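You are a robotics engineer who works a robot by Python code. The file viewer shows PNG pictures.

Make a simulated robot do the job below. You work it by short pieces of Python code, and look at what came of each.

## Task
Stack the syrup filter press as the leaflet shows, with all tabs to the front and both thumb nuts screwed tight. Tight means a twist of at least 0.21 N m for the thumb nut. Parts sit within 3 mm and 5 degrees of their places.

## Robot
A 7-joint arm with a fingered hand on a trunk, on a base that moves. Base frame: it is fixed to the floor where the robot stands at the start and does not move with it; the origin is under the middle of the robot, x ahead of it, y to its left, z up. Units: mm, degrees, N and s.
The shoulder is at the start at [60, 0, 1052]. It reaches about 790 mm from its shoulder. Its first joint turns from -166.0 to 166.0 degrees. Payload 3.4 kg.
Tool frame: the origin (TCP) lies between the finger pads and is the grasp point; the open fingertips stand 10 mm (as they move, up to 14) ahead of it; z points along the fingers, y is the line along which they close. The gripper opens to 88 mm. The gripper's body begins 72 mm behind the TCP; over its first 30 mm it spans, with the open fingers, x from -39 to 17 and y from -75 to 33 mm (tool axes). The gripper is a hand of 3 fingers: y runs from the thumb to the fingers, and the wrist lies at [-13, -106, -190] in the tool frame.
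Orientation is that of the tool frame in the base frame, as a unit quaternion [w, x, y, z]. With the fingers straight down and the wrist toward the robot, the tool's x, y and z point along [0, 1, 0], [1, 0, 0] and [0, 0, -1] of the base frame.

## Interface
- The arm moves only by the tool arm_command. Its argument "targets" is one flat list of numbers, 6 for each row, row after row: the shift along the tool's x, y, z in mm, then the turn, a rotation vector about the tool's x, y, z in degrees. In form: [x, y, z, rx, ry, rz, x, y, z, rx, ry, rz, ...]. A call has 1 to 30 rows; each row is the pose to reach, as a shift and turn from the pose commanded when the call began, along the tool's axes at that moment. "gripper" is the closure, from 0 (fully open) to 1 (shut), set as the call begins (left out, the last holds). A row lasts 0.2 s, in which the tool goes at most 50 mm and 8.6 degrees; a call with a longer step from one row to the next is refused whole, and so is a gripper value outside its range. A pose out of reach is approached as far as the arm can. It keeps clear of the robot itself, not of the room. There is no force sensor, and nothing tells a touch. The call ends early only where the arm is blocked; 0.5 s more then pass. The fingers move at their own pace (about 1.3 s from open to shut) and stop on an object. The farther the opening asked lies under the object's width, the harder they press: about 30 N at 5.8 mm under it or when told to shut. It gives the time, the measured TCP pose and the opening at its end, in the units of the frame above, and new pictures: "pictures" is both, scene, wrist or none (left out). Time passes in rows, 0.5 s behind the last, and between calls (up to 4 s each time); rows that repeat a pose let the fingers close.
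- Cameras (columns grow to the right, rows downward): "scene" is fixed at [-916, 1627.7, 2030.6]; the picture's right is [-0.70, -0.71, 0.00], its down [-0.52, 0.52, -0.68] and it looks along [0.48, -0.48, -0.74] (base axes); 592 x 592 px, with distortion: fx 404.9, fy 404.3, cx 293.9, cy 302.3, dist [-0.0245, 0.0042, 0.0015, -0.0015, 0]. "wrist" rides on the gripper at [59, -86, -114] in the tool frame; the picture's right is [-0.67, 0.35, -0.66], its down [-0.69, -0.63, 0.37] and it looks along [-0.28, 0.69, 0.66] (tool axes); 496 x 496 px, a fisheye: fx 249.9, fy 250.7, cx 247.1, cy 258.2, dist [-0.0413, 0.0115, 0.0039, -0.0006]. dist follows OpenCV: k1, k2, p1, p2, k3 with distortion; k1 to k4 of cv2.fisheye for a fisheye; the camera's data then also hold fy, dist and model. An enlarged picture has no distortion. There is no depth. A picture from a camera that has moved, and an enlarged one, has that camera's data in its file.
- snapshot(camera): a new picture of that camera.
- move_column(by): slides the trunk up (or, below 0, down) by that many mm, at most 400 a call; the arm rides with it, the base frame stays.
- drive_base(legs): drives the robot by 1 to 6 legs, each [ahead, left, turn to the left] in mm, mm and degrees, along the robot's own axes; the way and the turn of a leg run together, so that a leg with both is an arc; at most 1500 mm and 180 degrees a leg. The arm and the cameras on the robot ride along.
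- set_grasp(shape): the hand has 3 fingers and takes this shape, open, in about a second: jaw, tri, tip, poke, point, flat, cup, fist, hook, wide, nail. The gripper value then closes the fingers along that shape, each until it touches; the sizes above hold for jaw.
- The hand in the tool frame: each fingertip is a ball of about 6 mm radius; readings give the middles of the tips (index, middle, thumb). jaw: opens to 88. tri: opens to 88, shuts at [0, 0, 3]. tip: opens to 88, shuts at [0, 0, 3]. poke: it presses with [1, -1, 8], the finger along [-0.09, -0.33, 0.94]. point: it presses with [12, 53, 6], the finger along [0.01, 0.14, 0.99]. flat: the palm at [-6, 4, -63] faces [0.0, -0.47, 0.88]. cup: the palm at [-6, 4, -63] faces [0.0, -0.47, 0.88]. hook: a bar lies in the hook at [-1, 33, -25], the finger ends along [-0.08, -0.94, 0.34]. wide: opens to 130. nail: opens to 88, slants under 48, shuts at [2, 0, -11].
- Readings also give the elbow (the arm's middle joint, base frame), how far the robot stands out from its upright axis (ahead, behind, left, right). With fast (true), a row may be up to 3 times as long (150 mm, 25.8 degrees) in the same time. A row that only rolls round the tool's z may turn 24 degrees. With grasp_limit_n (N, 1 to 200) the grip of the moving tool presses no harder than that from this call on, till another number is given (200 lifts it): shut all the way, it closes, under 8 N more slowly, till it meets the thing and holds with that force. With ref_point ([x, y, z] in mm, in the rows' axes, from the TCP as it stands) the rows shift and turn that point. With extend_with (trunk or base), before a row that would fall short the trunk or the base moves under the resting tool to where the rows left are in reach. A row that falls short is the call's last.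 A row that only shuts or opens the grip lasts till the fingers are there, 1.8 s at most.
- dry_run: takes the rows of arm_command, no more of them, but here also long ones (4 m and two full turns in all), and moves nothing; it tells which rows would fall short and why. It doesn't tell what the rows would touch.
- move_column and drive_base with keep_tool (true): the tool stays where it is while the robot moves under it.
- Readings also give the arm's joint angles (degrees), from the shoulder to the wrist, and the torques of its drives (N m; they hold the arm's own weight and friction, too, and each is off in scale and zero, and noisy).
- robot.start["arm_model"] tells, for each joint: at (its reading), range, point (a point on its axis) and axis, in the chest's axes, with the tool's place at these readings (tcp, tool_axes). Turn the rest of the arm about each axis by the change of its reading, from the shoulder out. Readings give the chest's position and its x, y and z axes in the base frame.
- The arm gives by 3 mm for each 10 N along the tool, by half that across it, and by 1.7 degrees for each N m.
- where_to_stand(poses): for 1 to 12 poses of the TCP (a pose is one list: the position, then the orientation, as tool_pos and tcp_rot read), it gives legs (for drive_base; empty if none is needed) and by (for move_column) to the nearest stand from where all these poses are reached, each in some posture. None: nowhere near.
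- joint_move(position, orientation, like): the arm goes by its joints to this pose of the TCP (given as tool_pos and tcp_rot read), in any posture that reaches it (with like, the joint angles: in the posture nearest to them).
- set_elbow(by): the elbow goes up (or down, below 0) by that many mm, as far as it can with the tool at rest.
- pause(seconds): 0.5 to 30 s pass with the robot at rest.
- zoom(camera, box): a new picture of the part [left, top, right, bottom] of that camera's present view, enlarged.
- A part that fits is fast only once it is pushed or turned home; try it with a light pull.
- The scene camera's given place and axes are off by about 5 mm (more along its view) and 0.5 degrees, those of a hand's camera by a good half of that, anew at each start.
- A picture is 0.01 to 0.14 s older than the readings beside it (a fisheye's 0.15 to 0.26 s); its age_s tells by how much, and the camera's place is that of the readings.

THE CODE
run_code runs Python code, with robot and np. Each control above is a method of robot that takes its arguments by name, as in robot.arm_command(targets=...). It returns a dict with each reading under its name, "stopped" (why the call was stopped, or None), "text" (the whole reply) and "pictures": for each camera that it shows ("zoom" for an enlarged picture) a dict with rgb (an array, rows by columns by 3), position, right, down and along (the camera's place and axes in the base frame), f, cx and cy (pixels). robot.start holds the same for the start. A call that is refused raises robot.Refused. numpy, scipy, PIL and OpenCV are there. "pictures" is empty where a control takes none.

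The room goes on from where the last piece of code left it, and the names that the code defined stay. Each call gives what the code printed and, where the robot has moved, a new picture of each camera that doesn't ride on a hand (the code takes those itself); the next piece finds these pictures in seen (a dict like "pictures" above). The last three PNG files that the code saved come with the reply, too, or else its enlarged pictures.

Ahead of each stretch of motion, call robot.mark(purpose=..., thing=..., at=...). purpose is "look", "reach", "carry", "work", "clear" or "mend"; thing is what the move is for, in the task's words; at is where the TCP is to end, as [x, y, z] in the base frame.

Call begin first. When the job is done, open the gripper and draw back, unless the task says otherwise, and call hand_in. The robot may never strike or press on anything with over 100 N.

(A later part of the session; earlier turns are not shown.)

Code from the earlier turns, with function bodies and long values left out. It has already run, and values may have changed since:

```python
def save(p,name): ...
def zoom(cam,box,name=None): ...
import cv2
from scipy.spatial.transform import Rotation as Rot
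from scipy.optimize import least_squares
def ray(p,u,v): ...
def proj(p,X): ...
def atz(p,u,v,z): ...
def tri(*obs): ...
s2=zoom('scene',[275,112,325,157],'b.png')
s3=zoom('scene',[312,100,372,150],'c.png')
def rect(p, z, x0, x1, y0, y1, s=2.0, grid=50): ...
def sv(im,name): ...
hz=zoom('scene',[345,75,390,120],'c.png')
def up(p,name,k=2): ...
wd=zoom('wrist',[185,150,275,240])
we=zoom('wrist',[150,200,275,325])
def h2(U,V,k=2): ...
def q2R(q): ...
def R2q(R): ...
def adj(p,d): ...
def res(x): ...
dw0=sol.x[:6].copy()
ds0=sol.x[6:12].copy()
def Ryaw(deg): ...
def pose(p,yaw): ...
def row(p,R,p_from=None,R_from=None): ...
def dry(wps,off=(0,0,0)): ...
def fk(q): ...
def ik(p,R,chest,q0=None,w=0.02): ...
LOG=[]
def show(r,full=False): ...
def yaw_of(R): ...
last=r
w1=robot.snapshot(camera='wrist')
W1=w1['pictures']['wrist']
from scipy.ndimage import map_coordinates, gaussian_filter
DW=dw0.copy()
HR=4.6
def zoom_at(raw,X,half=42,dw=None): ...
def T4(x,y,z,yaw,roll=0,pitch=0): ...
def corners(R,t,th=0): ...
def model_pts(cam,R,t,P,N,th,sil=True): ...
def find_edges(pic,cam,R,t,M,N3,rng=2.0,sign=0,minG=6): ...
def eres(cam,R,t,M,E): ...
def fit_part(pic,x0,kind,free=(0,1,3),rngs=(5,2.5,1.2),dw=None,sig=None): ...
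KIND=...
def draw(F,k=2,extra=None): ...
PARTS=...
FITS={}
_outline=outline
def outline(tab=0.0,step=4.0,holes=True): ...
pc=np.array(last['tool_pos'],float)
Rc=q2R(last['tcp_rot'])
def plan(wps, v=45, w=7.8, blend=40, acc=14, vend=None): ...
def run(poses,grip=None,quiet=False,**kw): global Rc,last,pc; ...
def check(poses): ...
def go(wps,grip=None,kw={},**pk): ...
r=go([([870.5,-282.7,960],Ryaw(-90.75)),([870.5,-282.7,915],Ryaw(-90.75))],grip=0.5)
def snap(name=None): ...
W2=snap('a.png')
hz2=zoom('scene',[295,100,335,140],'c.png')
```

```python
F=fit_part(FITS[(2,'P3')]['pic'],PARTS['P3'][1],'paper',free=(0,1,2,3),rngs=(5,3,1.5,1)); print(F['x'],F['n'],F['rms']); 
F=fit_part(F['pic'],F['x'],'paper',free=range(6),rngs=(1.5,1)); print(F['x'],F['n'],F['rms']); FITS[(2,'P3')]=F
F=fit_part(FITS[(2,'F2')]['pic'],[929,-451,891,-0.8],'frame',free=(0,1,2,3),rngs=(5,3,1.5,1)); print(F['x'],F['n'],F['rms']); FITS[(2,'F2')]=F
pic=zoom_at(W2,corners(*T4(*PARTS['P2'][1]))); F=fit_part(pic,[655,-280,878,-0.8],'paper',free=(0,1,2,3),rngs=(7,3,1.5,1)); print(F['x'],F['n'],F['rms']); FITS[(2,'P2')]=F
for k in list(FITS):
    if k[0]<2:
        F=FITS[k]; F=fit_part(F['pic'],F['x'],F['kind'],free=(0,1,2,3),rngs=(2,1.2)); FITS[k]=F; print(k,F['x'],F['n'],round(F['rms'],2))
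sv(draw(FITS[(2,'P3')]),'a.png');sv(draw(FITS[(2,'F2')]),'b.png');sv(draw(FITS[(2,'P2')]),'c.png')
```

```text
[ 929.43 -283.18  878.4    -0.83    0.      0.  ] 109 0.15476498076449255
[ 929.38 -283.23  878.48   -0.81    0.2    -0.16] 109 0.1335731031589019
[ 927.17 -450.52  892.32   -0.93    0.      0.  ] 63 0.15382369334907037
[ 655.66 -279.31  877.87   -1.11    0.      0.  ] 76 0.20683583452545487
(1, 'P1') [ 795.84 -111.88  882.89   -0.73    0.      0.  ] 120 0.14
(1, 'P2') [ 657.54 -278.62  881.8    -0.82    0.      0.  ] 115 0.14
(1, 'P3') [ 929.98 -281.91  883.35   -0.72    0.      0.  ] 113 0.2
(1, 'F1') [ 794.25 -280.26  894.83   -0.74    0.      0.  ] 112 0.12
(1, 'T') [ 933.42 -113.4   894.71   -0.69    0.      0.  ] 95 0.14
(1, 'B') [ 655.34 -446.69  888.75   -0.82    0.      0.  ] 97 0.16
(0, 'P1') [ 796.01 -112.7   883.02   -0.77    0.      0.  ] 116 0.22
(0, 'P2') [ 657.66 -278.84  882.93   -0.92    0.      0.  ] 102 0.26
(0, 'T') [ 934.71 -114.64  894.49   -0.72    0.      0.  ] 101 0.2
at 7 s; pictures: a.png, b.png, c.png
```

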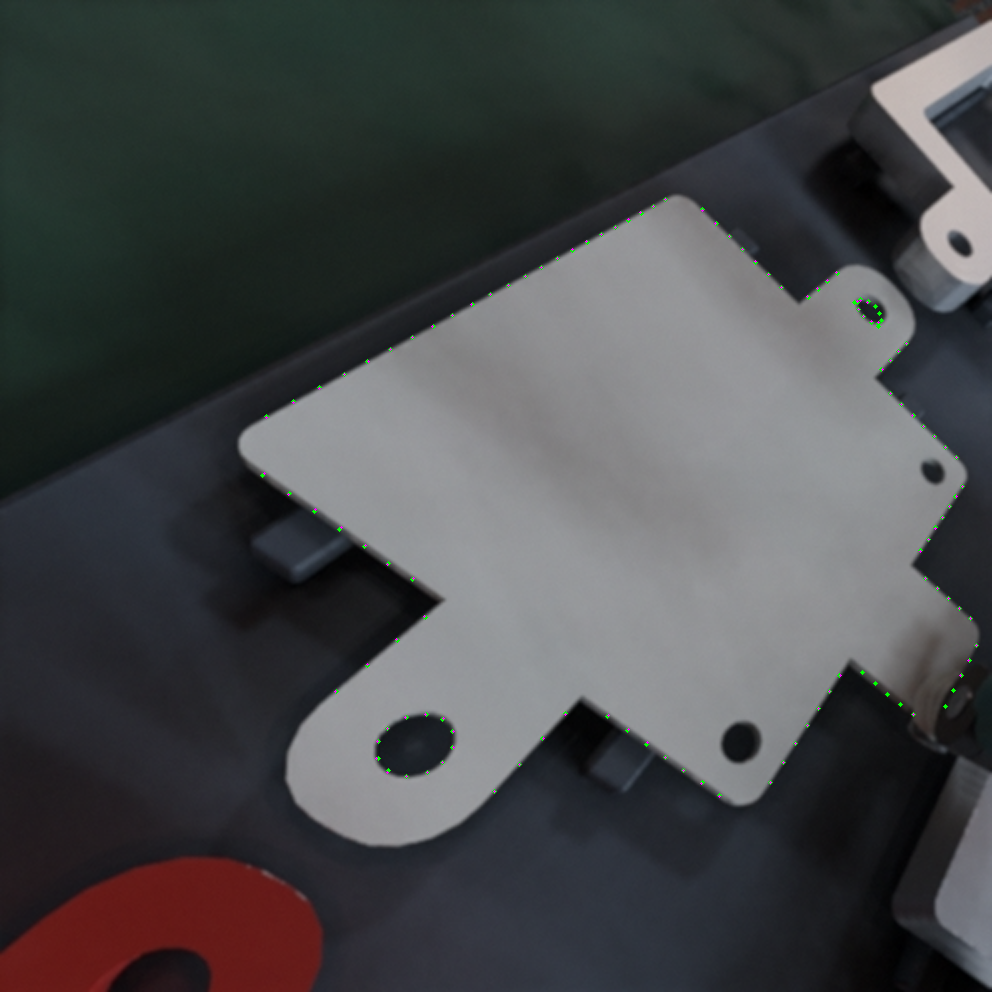

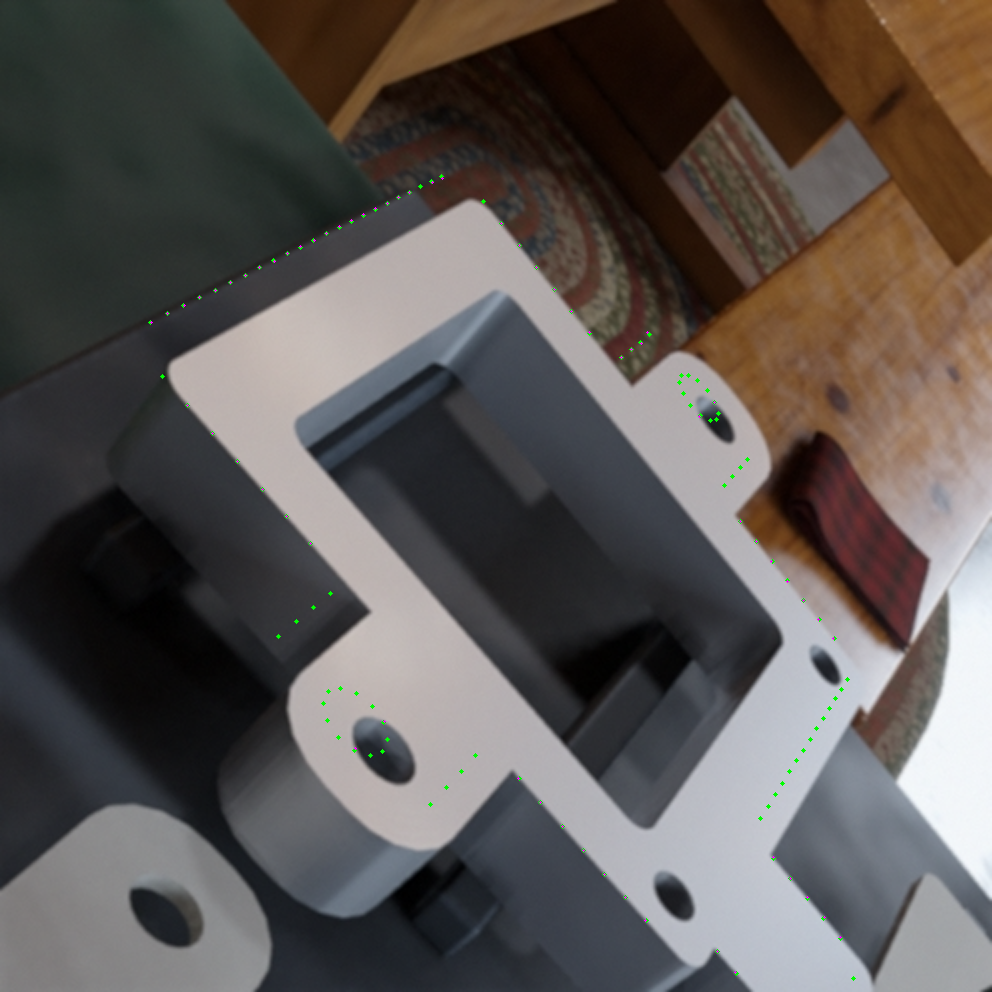

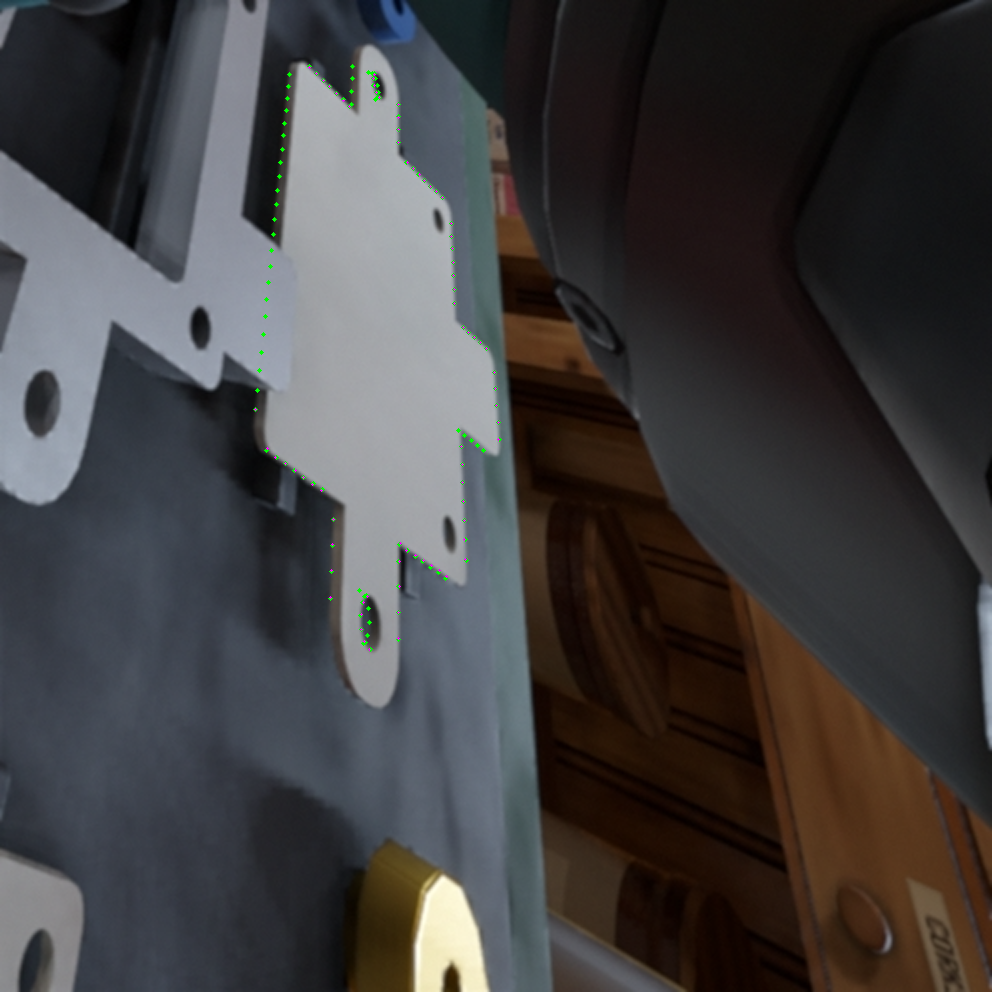

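```python
PR=3.6
def outline(tab=0.0,step=4.0,holes=True):
    P,N=_outline(tab,step,holes); m=(np.abs(np.abs(P[:,0])-14)<1e-6)&(np.abs(P[:,1])>53); P[m,0]*=13/14
    a=np.radians(np.arange(0,360,30)); c=np.c_[np.cos(a),np.sin(a)]
    for s in (1,-1): P=np.r_[P,np.array([-41,41*s])+PR*c]; N=np.r_[N,-c]
    return P,N
def fit_part(pic,x0,kind,free=(0,1,2,3),rngs=(5,2.5,1.2,1.0),dw=None,sig=None,mask=None):
    cam=adj(pic,DW if dw is None else dw); x=np.array(list(x0)+[0]*(6-len(x0)),float); K=KIND[kind]; P,N=outline(K['tab']); free=list(free); xp=x.copy(); b=0.0
    if mask is not None: m=mask(P); P=P[m];N=N[m]
    for it,rng in enumerate(rngs):
        R,t=T4(*x); M,N3,fc=model_pts(cam,R,t,P,N,K['th'],False)
        E=find_edges(pic,cam,R,t,M,N3,rng,K['sign'],K['minG'])
        if K['sil'] and it>0:
            # a lit side wall moves the edge down to the part's bottom: keep facing edges only where top and bottom can be told apart
            Mb=M.copy(); Mb[:,2]=-K['th']; Eb=find_edges(pic,cam,R,t,Mb,N3,rng,K['sign'],K['minG']); db={int(e[0]):e for e in Eb}; dt={int(e[0]):e for e in E}
            ut=proj(cam,(R@M.T).T+t); ub=proj(cam,(R@Mb.T).T+t); EE=[]
            for i in range(len(M)):
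                et=dt.get(i); eb=db.get(i)
                if not fc[i]:
                    if et is not None: EE.append(et)
                    continue
                e=et if et is not None else eb
                if e is None: continue
                sep=abs((ub[i]-ut[i])@e[3:5])
                if sep<0.8:
                    if et is not None: EE.append(et)
                elif sep>3.5:
                    if eb is not None and (et is None or (eb[6]>et[6] and np.linalg.norm(eb[1:3]-et[1:3])>1.5)): M[i]=Mb[i]; EE.append(eb)
                    elif et is not None: EE.append(et)
            E=np.array(EE)
        def f(v):
            y=x.copy();y[free]=v[:-1]; r=(eres(cam,*T4(*y),M,E)+v[-1])/np.maximum(E[:,5],1.0); r=np.r_[r,v[-1]*0.3]
            return r if sig is None else np.r_[r,0.2*(v[:-1]-xp[free])/np.array(sig)]
        s=least_squares(f,np.r_[x[free],b],loss='cauchy' if it else 'soft_l1',f_scale=max(0.15,rng/8)); x[free]=s.x[:-1]; b=s.x[-1]
    r=s.fun[:len(E)]; ok=np.abs(r)<0.5
    return dict(x=x,M=M,E=E[ok],pic=pic,n=int(ok.sum()),rms=float(np.sqrt(np.mean(r[ok]**2))),kind=kind,r=r[ok],cam=cam,b=b)
def pf(k,F): print(k,F['x'],'n',F['n'],'rms %.2f bias %.2f'%(F['rms'],F['b']))
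FITS[(2,'F2')]['x']=np.array([921,-450.5,892.3,-0.9,0,0])
for k in list(FITS):
    F=FITS[k]; x=F['x'].copy(); x[4:]=0
    F=fit_part(F['pic'],x,F['kind'],rngs=(4,2,1.2,1) if k==(2,'F2') else (2,1.5,1.2,1)); FITS[k]=F; pf(k,F)
sv(draw(FITS[(2,'P3')]),'a.png');sv(draw(FITS[(2,'F2')]),'b.png');sv(draw(FITS[(1,'P3')]),'c.png')
```

```text
(1, 'P1') [ 796.28 -111.85  882.06   -0.72    0.      0.  ] n 100 rms 0.13 bias 0.23
(1, 'P2') [ 657.4  -278.22  882.25   -0.79    0.      0.  ] n 79 rms 0.13 bias 0.16
(1, 'P3') [ 930.27 -281.84  882.98   -0.73    0.      0.  ] n 117 rms 0.15 bias 0.27
(1, 'F1') [ 794.39 -280.37  894.54   -0.77    0.      0.  ] n 131 rms 0.14 bias 0.10
(1, 'T') [ 933.85 -113.38  894.15   -0.7     0.      0.  ] n 119 rms 0.15 bias 0.19
(1, 'B') [ 655.58 -447.4   887.73   -0.79    0.      0.  ] n 120 rms 0.10 bias 0.20
(0, 'P1') [ 798.13 -112.8   881.21   -0.74    0.      0.  ] n 135 rms 0.17 bias 0.42
(0, 'P2') [ 659.06 -279.34  881.69   -0.83    0.      0.  ] n 71 rms 0.13 bias -0.06
(0, 'T') [ 936.15 -114.72  893.53   -0.75    0.      0.  ] n 122 rms 0.17 bias 0.20
(2, 'P3') [ 929.45 -283.06  878.18   -0.83    0.      0.  ] n 106 rms 0.11 bias 0.28
(2, 'F2') [ 922.54 -451.56  891.68   -0.85    0.      0.  ] n 134 rms 0.14 bias 0.11
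(2, 'P2') [ 655.61 -279.06  877.72   -0.97    0.      0.  ] n 112 rms 0.15 bias 0.25
at 7 s; pictures: a.png, b.png, c.png
```

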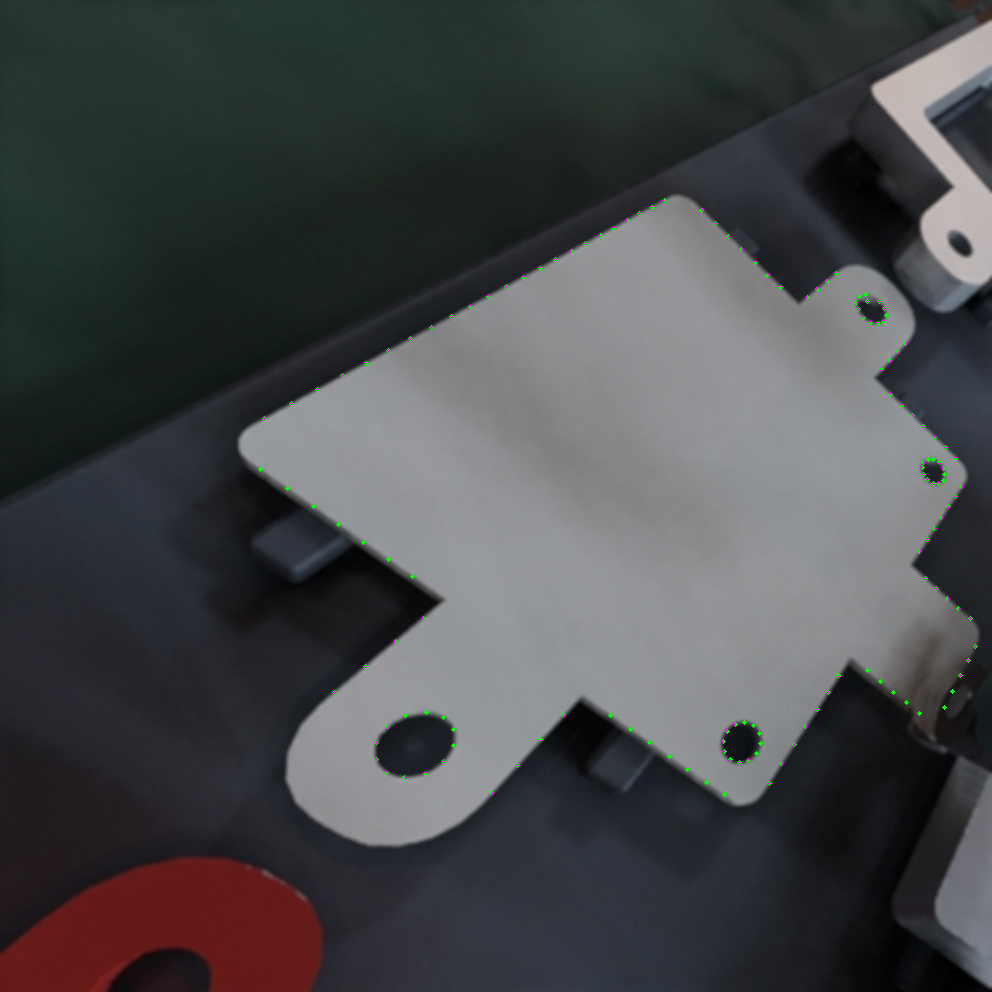

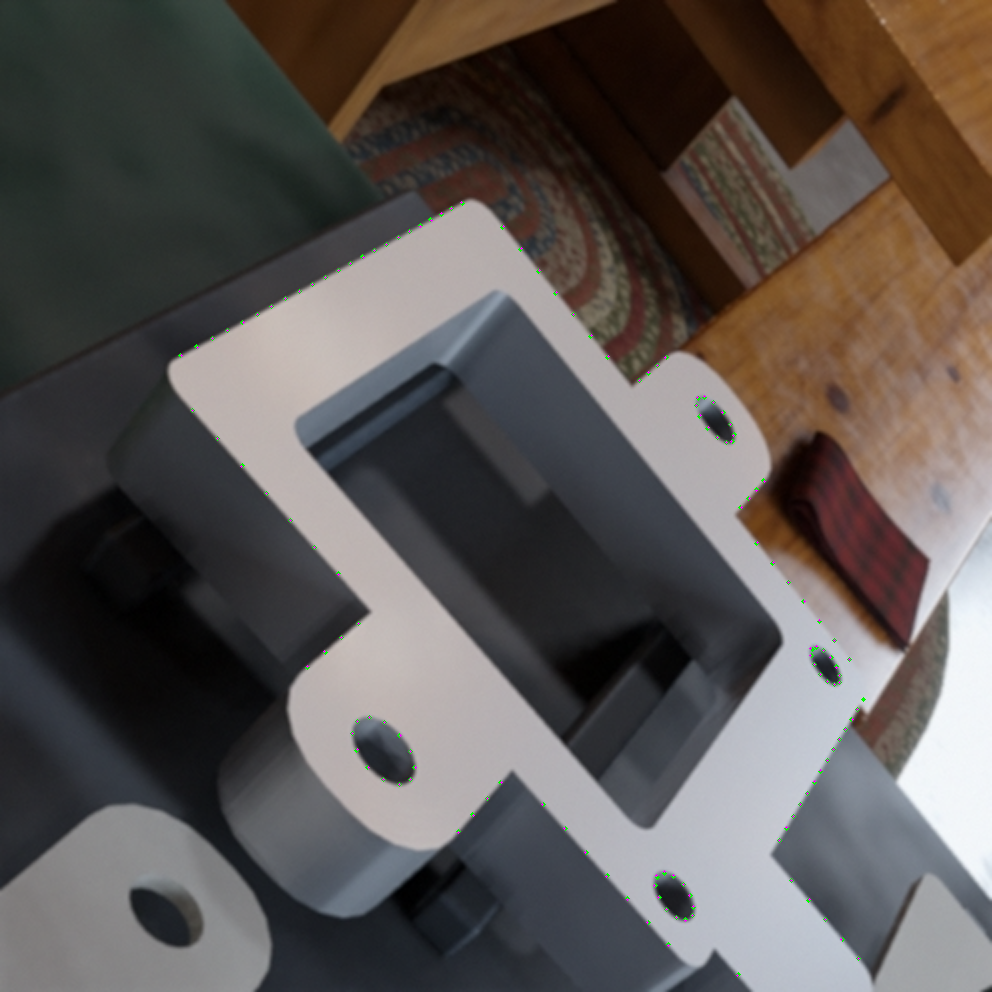

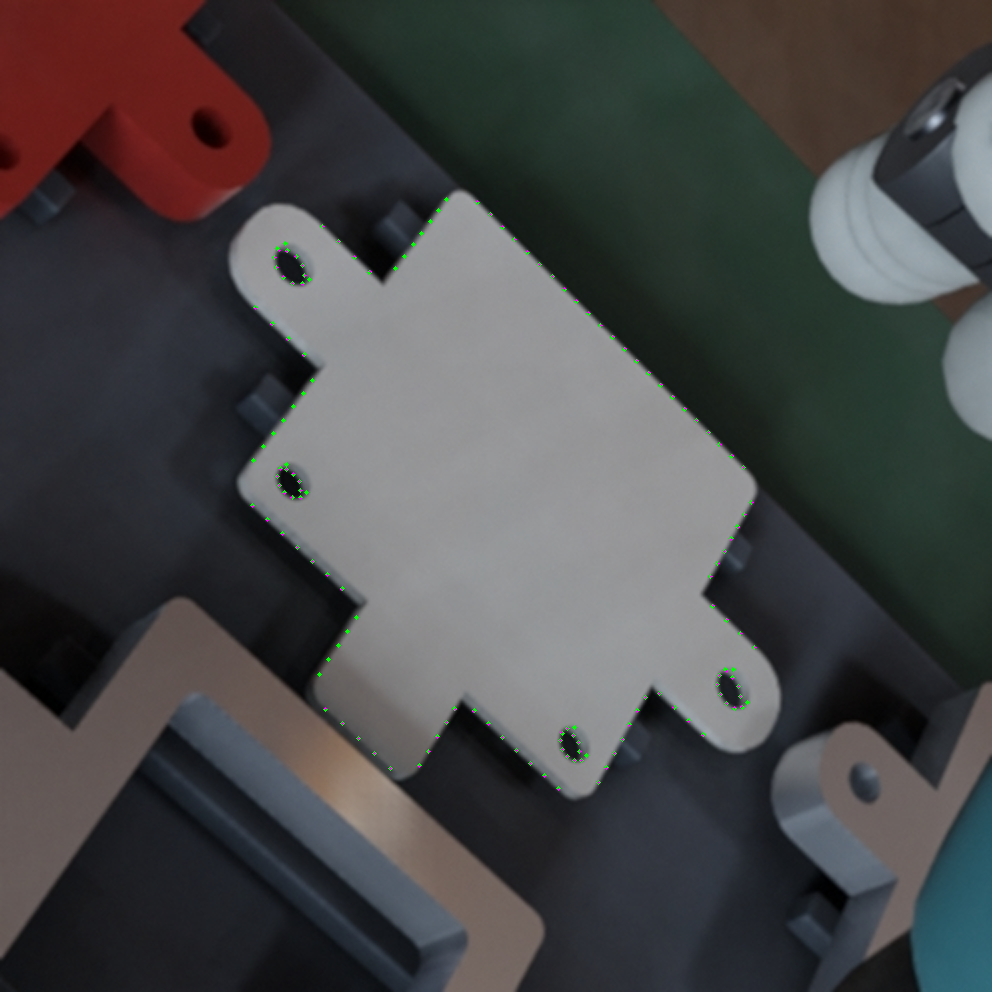

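```python
def tips_world(r):
    R=q2R(r['tcp_rot']); return np.array([np.array(r['tool_pos'])+R@np.array(t) for t in r['fingertips']])
def ball_outline(cam,c,rad=6,n=36):
    d=c-cam['position']; d/=np.linalg.norm(d); a=np.cross(d,[0.3,0.5,0.8]); a/=np.linalg.norm(a); b=np.cross(d,a); t=np.linspace(0,2*np.pi,n,endpoint=False)
    return proj(cam,c+rad*(np.cos(t)[:,None]*a+np.sin(t)[:,None]*b))
def over(pic,ptsl,k=2,gain=1.0,cols=((0,255,0),(255,0,255),(255,255,0),(0,255,255)),rad=1):
    im=cv2.resize(np.clip(255*(np.asarray(pic['rgb'])/255.)**(1/gain),0,255).astype(np.uint8),None,fx=k,fy=k,interpolation=cv2.INTER_CUBIC)
    for j,pts in enumerate(ptsl):
        for u in np.atleast_2d(pts):
            if np.all(np.abs(u)<1e4): cv2.circle(im,tuple(int(v) for v in np.round((u+0.5)*k-0.5)),rad,cols[j%len(cols)],-1)
    return im
r2=last; TW=tips_world(r2)
tz=zoom_at(W2,TW,half=60); cam=adj(tz,DW)
sv(over(tz,[np.vstack([ball_outline(cam,c) for c in TW]),np.vstack([ball_outline(adj(tz,np.zeros(6)),c) for c in TW])],gain=1.6),'a.png')
cam=adj(hz2,ds0); P,N=outline(0); R,t=T4(*FITS[(2,'P3')]['x'])
sv(over(hz2,[np.vstack([ball_outline(cam,c) for c in TW]),proj(cam,(R@np.c_[P,0*P[:,0]].T).T+t)]),'b.png')
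cam=adj(hz,ds0); sv(over(hz,[np.vstack([ball_outline(cam,c) for c in tips_world(robot.start)])]),'c.png')
```

```text
at 7 s; pictures: a.png, b.png, c.png
```

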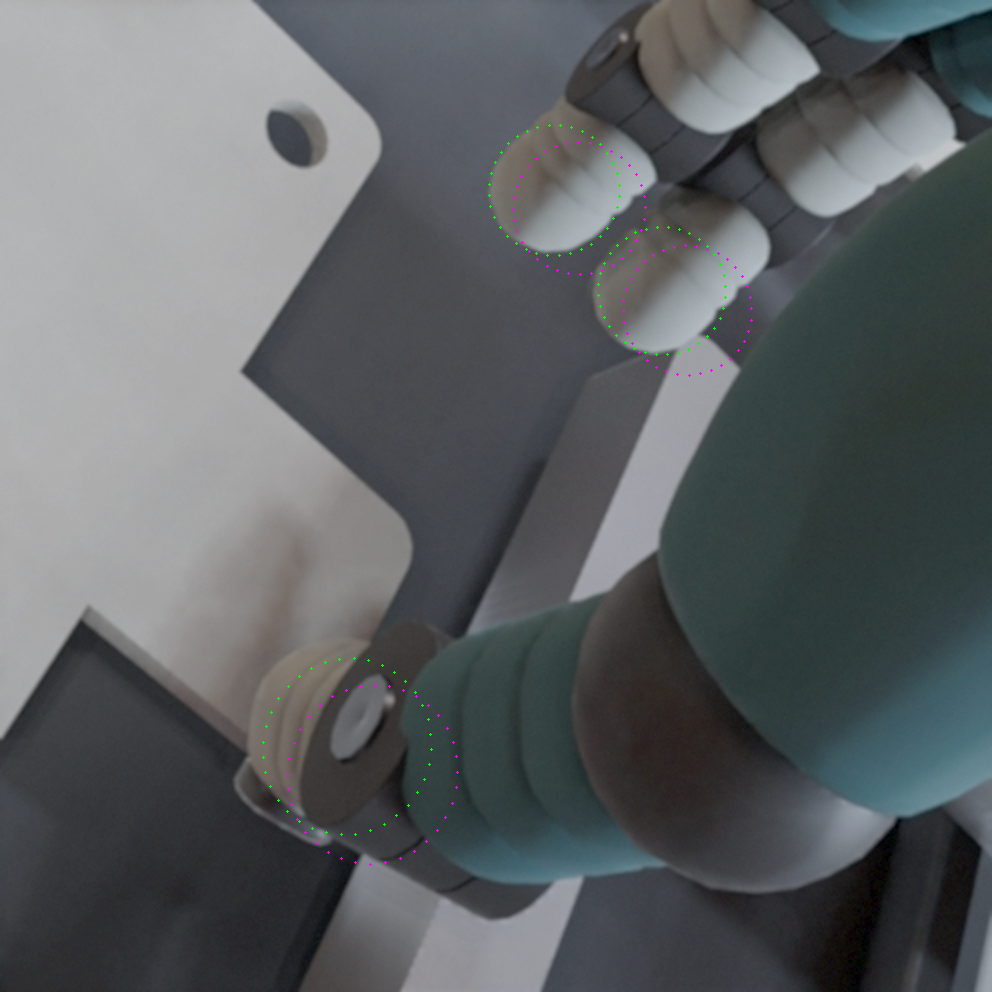

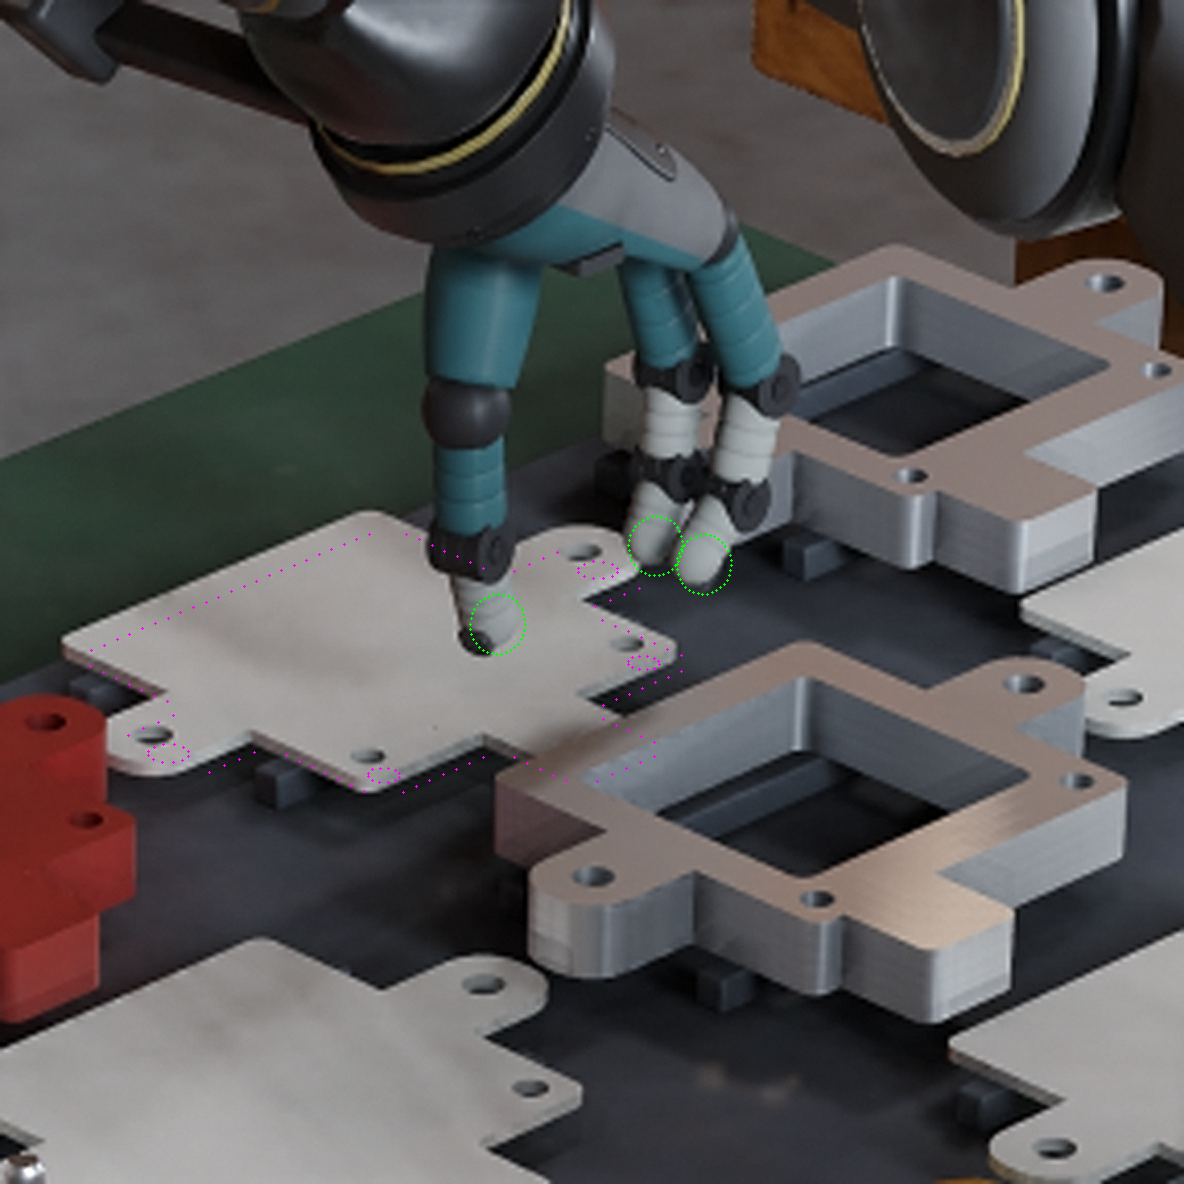

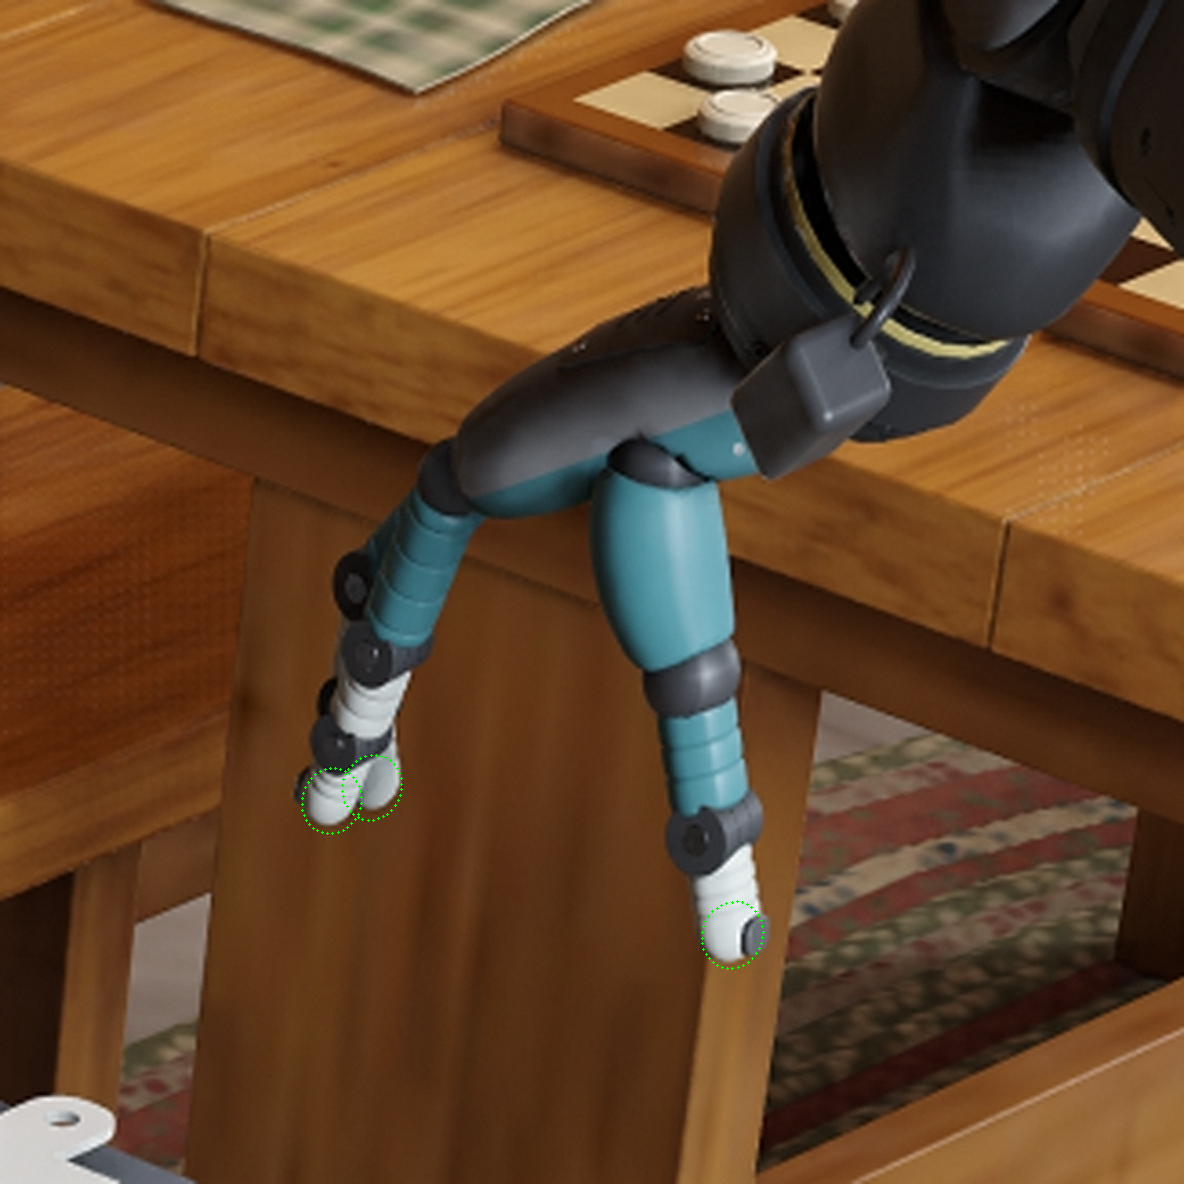

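```python
SF={}
for key,pic,n,x in [('a',s2,'P1',[798,-112.6,880.3,-0.7]),('b',s2,'P3',[934,-284,880.3,-0.7]),('c',s2,'T',[936.8,-114.9,893.3,-0.7]),('d',s3,'P2',[659.8,-279,880.3,-0.7]),('e',s3,'P4',[795.5,-451,880.3,-0.7]),('f',s3,'F2',[929.5,-453,893.3,-0.7]),('g',hz2,'P3',[934,-284,880.3,-0.7]),('h',hz2,'F1',[797,-281.4,893.3,-0.7]),('i',s3,'B',[657,-448,887,-0.7])]:
    F=fit_part(pic,x,PARTS[n][0],free=(0,1,3),dw=ds0,rngs=(4,2.5,1.5,1.2)); SF[(key,n)]=F; pf((key,n),F)
def ball_fit(pic,cam,c,angs,rad=6,rng=1.8):
    # edge points of a fingertip over image angles angs (0 = right, 90 = down)
    u0=proj(cam,c)[0]; O=ball_outline(cam,c,rad,72); a=np.degrees(np.arctan2(*(O-u0).T[::-1]))%360
    im=np.asarray(pic['rgb']).astype(float); out=[]
    for o,aa in zip(O,a):
        if not (angs[0]<=aa<=angs[1]): continue
        L=np.linalg.norm(o-u0); n=(o-u0)/L; s=np.arange(-L*rng/rad-2,L*rng/rad+2,0.25); g=o+s[:,None]*n
        pr=np.stack([map_coordinates(im[...,k],[g[:,1],g[:,0]],order=1) for k in range(3)],1)
        G=np.linalg.norm(gaussian_filter(pr,(4,0),order=(1,0)),axis=1); G[:8]=0;G[-8:]=0; out.append(o+s[np.argmax(G)]*n)
    return np.array(out)
T0=tips_world(robot.start); BO=[]
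for pic,c,an,which,view in [(hz,T0[0],(40,170),'s',0),(hz,T0[1],(10,120),'s',0),(hz,T0[2],(70,200),'s',0),(hz2,TW[1],(120,200),'s',2),(tz,TW[0],(50,220),'w',2),(tz,TW[1],(60,200),'w',2)]:
    cam=adj(pic,ds0 if which=='s' else DW); e=ball_fit(pic,cam,c,an); BO.append((pic,c,e,which,view))
sv(over(tz,[b[2] for b in BO if b[0] is tz],gain=1.6),'a.png')
sv(cv2.resize(over(hz,[b[2] for b in BO if b[0] is hz],k=4)[1400:2000,550:1600],None,fx=1,fy=1),'b.png')
sv(draw(SF[('g','P3')]),'c.png')
```

```text
('a', 'P1') [ 799.45 -112.39  880.3    -0.69    0.      0.  ] n 107 rms 0.19 bias 0.28
('b', 'P3') [ 935.21 -283.69  880.3    -0.67    0.      0.  ] n 98 rms 0.19 bias 0.25
('c', 'T') [ 937.13 -114.18  893.3    -0.71    0.      0.  ] n 116 rms 0.21 bias 0.21
('d', 'P2') [ 658.56 -277.75  880.3    -0.65    0.      0.  ] n 84 rms 0.21 bias 2.12
('e', 'P4') [ 796.13 -450.99  880.3    -0.65    0.      0.  ] n 117 rms 0.18 bias 0.15
('f', 'F2') [ 929.47 -453.18  893.3    -0.67    0.      0.  ] n 123 rms 0.17 bias 0.18
('g', 'P3') [ 935.52 -283.66  880.3    -0.66    0.      0.  ] n 103 rms 0.17 bias 0.20
('h', 'F1') [ 798.16 -281.84  893.3    -0.69    0.      0.  ] n 129 rms 0.18 bias 0.13
('i', 'B') [ 659.03 -449.77  887.     -0.63    0.      0.  ] n 123 rms 0.16 bias 0.09
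at 7 s; pictures: a.png, b.png, c.png
```

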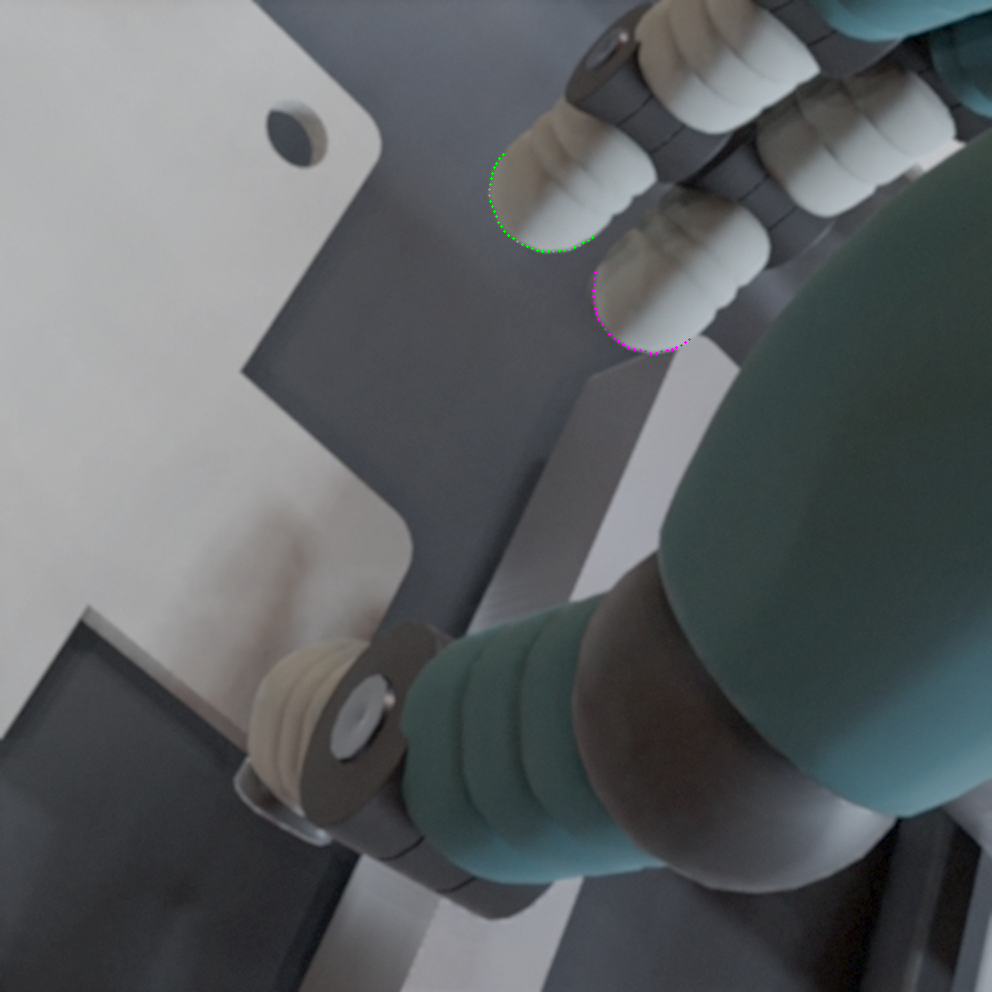

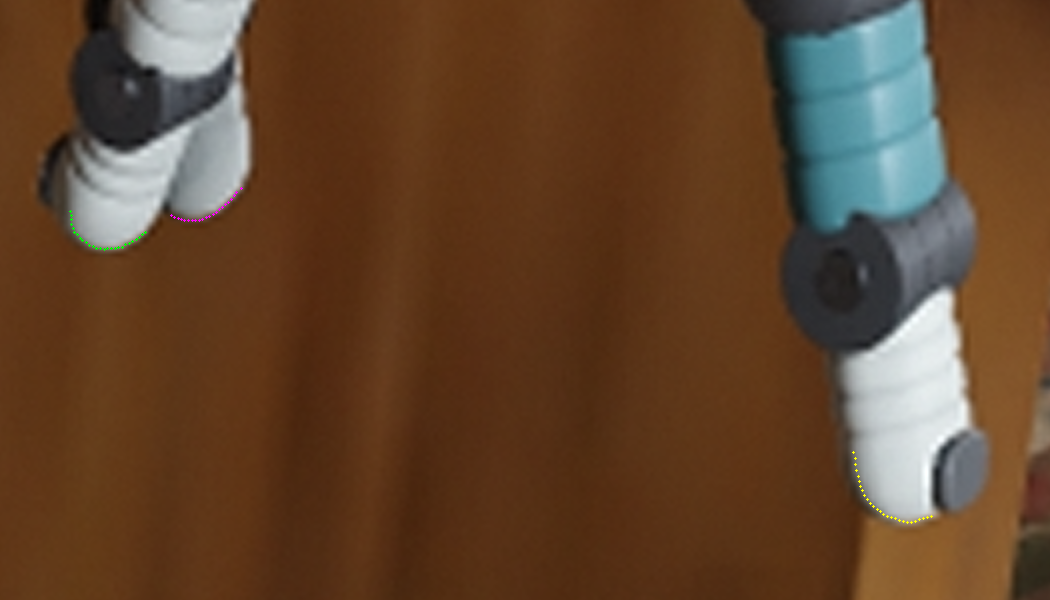

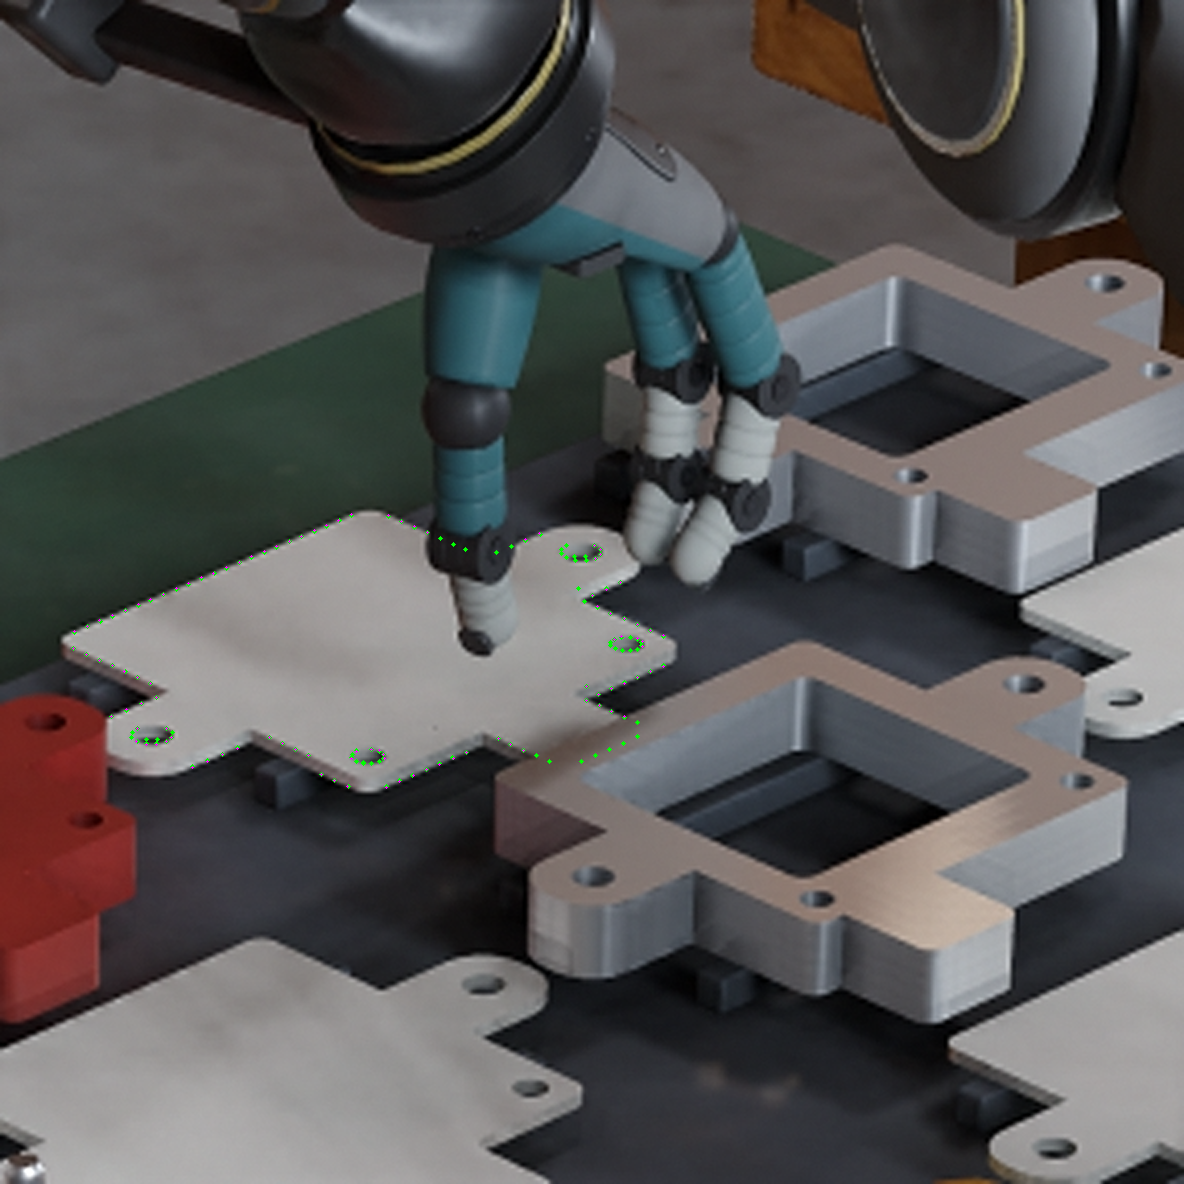

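```python
SF.pop(('d','P2'),None)
VIEWP={0:np.array(robot.start['tool_pos']),1:np.array([637.2,-180.4,1221.0]),2:np.array(r2['tool_pos'])}
def shiftcam(cam,d,p):
    q=dict(cam); R=Rot.from_rotvec(np.radians(d[3:])).as_matrix(); q['position']=p+R@(cam['position']-p)+d[:3]
    for k in ('right','down','along'): q[k]=R@cam[k]
    return q
pn=list(PARTS)
def bundle(sig_scale=0.02,sig_view=0.6,sig_f=1e-4):
    allF=[('w',k,F) for k,F in FITS.items()]+[('s',k,F) for k,F in SF.items()]; views=sorted(VIEWP)
    def unpack(x):
        d=dict(dw=x[:6],ds=x[6:12],z=dict(zip(['paper','frame','blue','top'],x[12:16])),s=x[16],rad=x[17],f=x[18]); i=19
        d['p']={n:x[i+3*j:i+3*j+3] for j,n in enumerate(pn)}; i+=3*len(pn)
        d['v']={v:x[i+6*j:i+6*j+6] for j,v in enumerate(views)}; i+=6*len(views); d['b']=x[i:]; return d
    def wc_(pic,d,v):
        c=shiftcam(adj(pic,d['dw']),d['v'][v],VIEWP[v]); c['f']=c['f']*d['f']; return c
    def f(x):
        d=unpack(x); r=[]
        for j,(c,k,F) in enumerate(allF):
            cam=wc_(F['pic'],d,k[0]) if c=='w' else adj(F['pic'],d['ds']); p=d['p'][k[1]]
            r.append((eres(cam,*T4(p[0],p[1],d['z'][F['kind']],p[2]),F['M']*d['s'],F['E'])+d['b'][j])/np.maximum(F['E'][:,5]*0.4,0.9))
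        for pic,c,e,which,v in BO:
            cam=wc_(pic,d,v) if which=='w' else adj(pic,d['ds']); cc=c+d['v'][v][:3]
            for u in e[::3]:
                o,dd=ray(cam,*u); r.append([(np.linalg.norm(np.cross(cc-o,dd))-d['rad'])/0.8])
        r+= [d['dw']/[3,3,3,.3,.3,.3],d['ds']/[5,5,10,.5,.5,.5],[(d['s']-1)/sig_scale,(d['rad']-5.7)/0.5,(d['f']-1)/sig_f],d['b']/0.5]
        for v in views: r.append(d['v'][v]/([2,2,sig_view,.1,.1,.15] if v==0 else [sig_view]*3+[.1]*3))
        return np.concatenate(r)
    x0=np.r_[DW,ds0,880,893,887,893,1,5.7,1,np.ravel([[PARTS[n][1][0],PARTS[n][1][1],-0.7] for n in pn]),np.zeros(6*len(views)),np.zeros(len(allF))+0.2]
    s=least_squares(f,x0,x_scale='jac'); d=unpack(s.x); C=np.sqrt(np.diag(np.linalg.inv(s.jac.T@s.jac)))
    print('cost',round(s.cost,1),len(s.fun),'dw',d['dw'],'+-',C[:6],'ds',d['ds']); print(' z',{k:round(v,2) for k,v in d['z'].items()},'+-',C[12].round(2),'scale %.4f rad %.2f f %.4f'%(d['s'],d['rad'],d['f']))
    for v in views: print(' view',v,d['v'][v])
    return d
dA=bundle(); dB=bundle(sig_scale=1e-4,sig_view=2); dC=bundle(sig_scale=1e-4,sig_f=0.01)
for n in pn: print(n,dA['p'][n],dB['p'][n])
```

```text
cost 83.0 2368 dw [ 2.57  1.1  -3.67 -0.16 -0.04  0.16] +- [0.35 0.41 0.71 0.08 0.07 0.09] ds [ 1.   -0.68 -6.15 -0.37 -0.51 -0.2 ]
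 z {'paper': np.float64(879.76), 'frame': np.float64(892.91), 'blue': np.float64(886.75), 'top': np.float64(892.77)} +- 0.66 scale 1.0027 rad 5.74 f 1.0000
 view 0 [-3.24  0.28  0.52  0.06  0.04 -0.01]
 view 1 [ 0.23  0.08 -1.02  0.02  0.06 -0.06]
 view 2 [ 0.07 -0.1   0.47 -0.09  0.06  0.05]
cost 80.0 2368 dw [ 2.57  1.15 -3.4  -0.16 -0.04  0.15] +- [0.36 0.42 0.73 0.09 0.07 0.09] ds [ 1.02 -3.98  0.51 -0.37 -0.51 -0.21]
 z {'paper': np.float64(880.31), 'frame': np.float64(893.44), 'blue': np.float64(887.3), 'top': np.float64(893.28)} +- 1.26 scale 1.0000 rad 5.76 f 1.0000
 view 0 [-1.65  0.2   0.33  0.06  0.05 -0.01]
 view 1 [ 1.13  0.12 -1.57  0.01  0.05 -0.06]
 view 2 [ 0.3   0.13  0.83 -0.09  0.06  0.05]
cost 84.0 2368 dw [ 2.61  1.16 -2.77 -0.17 -0.04  0.16] +- [0.35 0.41 0.7  0.09 0.07 0.09] ds [ 1.12 -3.7  -0.19 -0.38 -0.5  -0.2 ]
 z {'paper': np.float64(880.19), 'frame': np.float64(893.31), 'blue': np.float64(887.17), 'top': np.float64(893.18)} +- 0.61 scale 1.0000 rad 5.75 f 0.9992
 view 0 [-2.4   0.03  0.3   0.06  0.04 -0.01]
 view 1 [ 0.35 -0.06 -1.34  0.02  0.06 -0.06]
 view 2 [-0.15  0.09  1.   -0.09  0.06  0.05]
P1 [ 794.6  -110.8    -0.63] [ 795.03 -110.95   -0.63]
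P2 [ 655.62 -278.59   -0.66] [ 656.45 -278.31   -0.66]
P3 [ 929.94 -281.67   -0.62] [ 930.04 -281.36   -0.61]
P4 [ 790.98 -449.34   -0.63] [ 791.47 -448.6    -0.63]
F1 [ 792.84 -279.96   -0.62] [ 793.29 -279.64   -0.62]
F2 [ 923.7  -450.89   -0.63] [ 923.82 -450.14   -0.62]
B [ 653.83 -447.78   -0.61] [ 654.67 -447.01   -0.6 ]
T [ 931.71 -112.19   -0.61] [ 931.78 -112.33   -0.61]
at 7 s; pictures: none, as the robot has not moved
```

```python
DW=np.array([2.57,1.12,-3.5,-0.16,-0.04,0.16]); DS=(dA['ds']+dB['ds'])/2
for n in pn: PARTS[n]=(PARTS[n][0],[*((dA['p'][n][:2]+dB['p'][n][:2])/2),{'paper':879.6,'frame':892.7,'blue':886.6,'top':892.6}[PARTS[n][0]],-0.63])
def meas(r=None):
    r=last if r is None else r
    return np.array(r['tool_pos'],float),q2R(r['tcp_rot'])
def cmd(p,R):
    # the command that should give the reading (p,R), with the present offset between command and reading
    pm,Rm=meas(); return np.array(p,float)-(pm-pc), (Rc@Rm.T)@R
def look_part(x,kind,free=(0,1,2,3),name=None,rngs=(3,2,1.2,1),**k):
    raw=snap(); x=list(x)+[0]*(6-len(x)); pic=zoom_at(raw,corners(*T4(*x))); F=fit_part(pic,x,kind,free=free,rngs=rngs,**k); F['raw']=raw
    if name: sv(draw(F),name)
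    return F
def in_tool(F,r=None):
    pm,Rm=meas(r); R,t=T4(*F['x']); return Rm.T@(t-pm),Rm.T@R
F=look_part(PARTS['P3'][1],'paper'); pf('P3',F)
r=go([cmd([867.5,-280.6,880.8],Ryaw(-90.65))],v=20,acc=8)
F=look_part(PARTS['P3'][1],'paper',name='a.png'); pf('P3',F); print(in_tool(F)[0])
TW=tips_world(last); tz=zoom_at(F['raw'],TW,half=60); sv(over(tz,[np.vstack([ball_outline(adj(tz,DW),c) for c in TW])],gain=1.6),'b.png')
_=zoom('scene',[300,108,330,138],'c.png')
```

```text
P3 [ 929.8  -281.43  879.45   -0.66    0.      0.  ] n 106 rms 0.10 bias 0.32
t 8.1 pos [869.1, -281.5, 879.8] yaw -90.92 z-axis [-0.002, -0.002, -1.0] grip 43.0 stop None
   tips [[5.0, 28.0, 3.2], [-9.6, 28.3, 2.9], [-0.5, -27.5, 1.9]] q [12.9, 70.2, -2.9, 42.7, -37.8, 63.7, 93.5] tq [-0.53, -11.96, -0.26, -5.29, -0.34, -0.03, 0.01]
   meas-cmd [ 0.  -0.9 -0.6] [-0.23  0.12  0.03] rows 4
P3 [ 929.45 -282.93  880.41   -0.47    0.      0.  ] n 117 rms 0.13 bias 0.24
[60.36  0.47 -0.73]
at 8 s; pictures: scene, a.png, b.png, c.png
```

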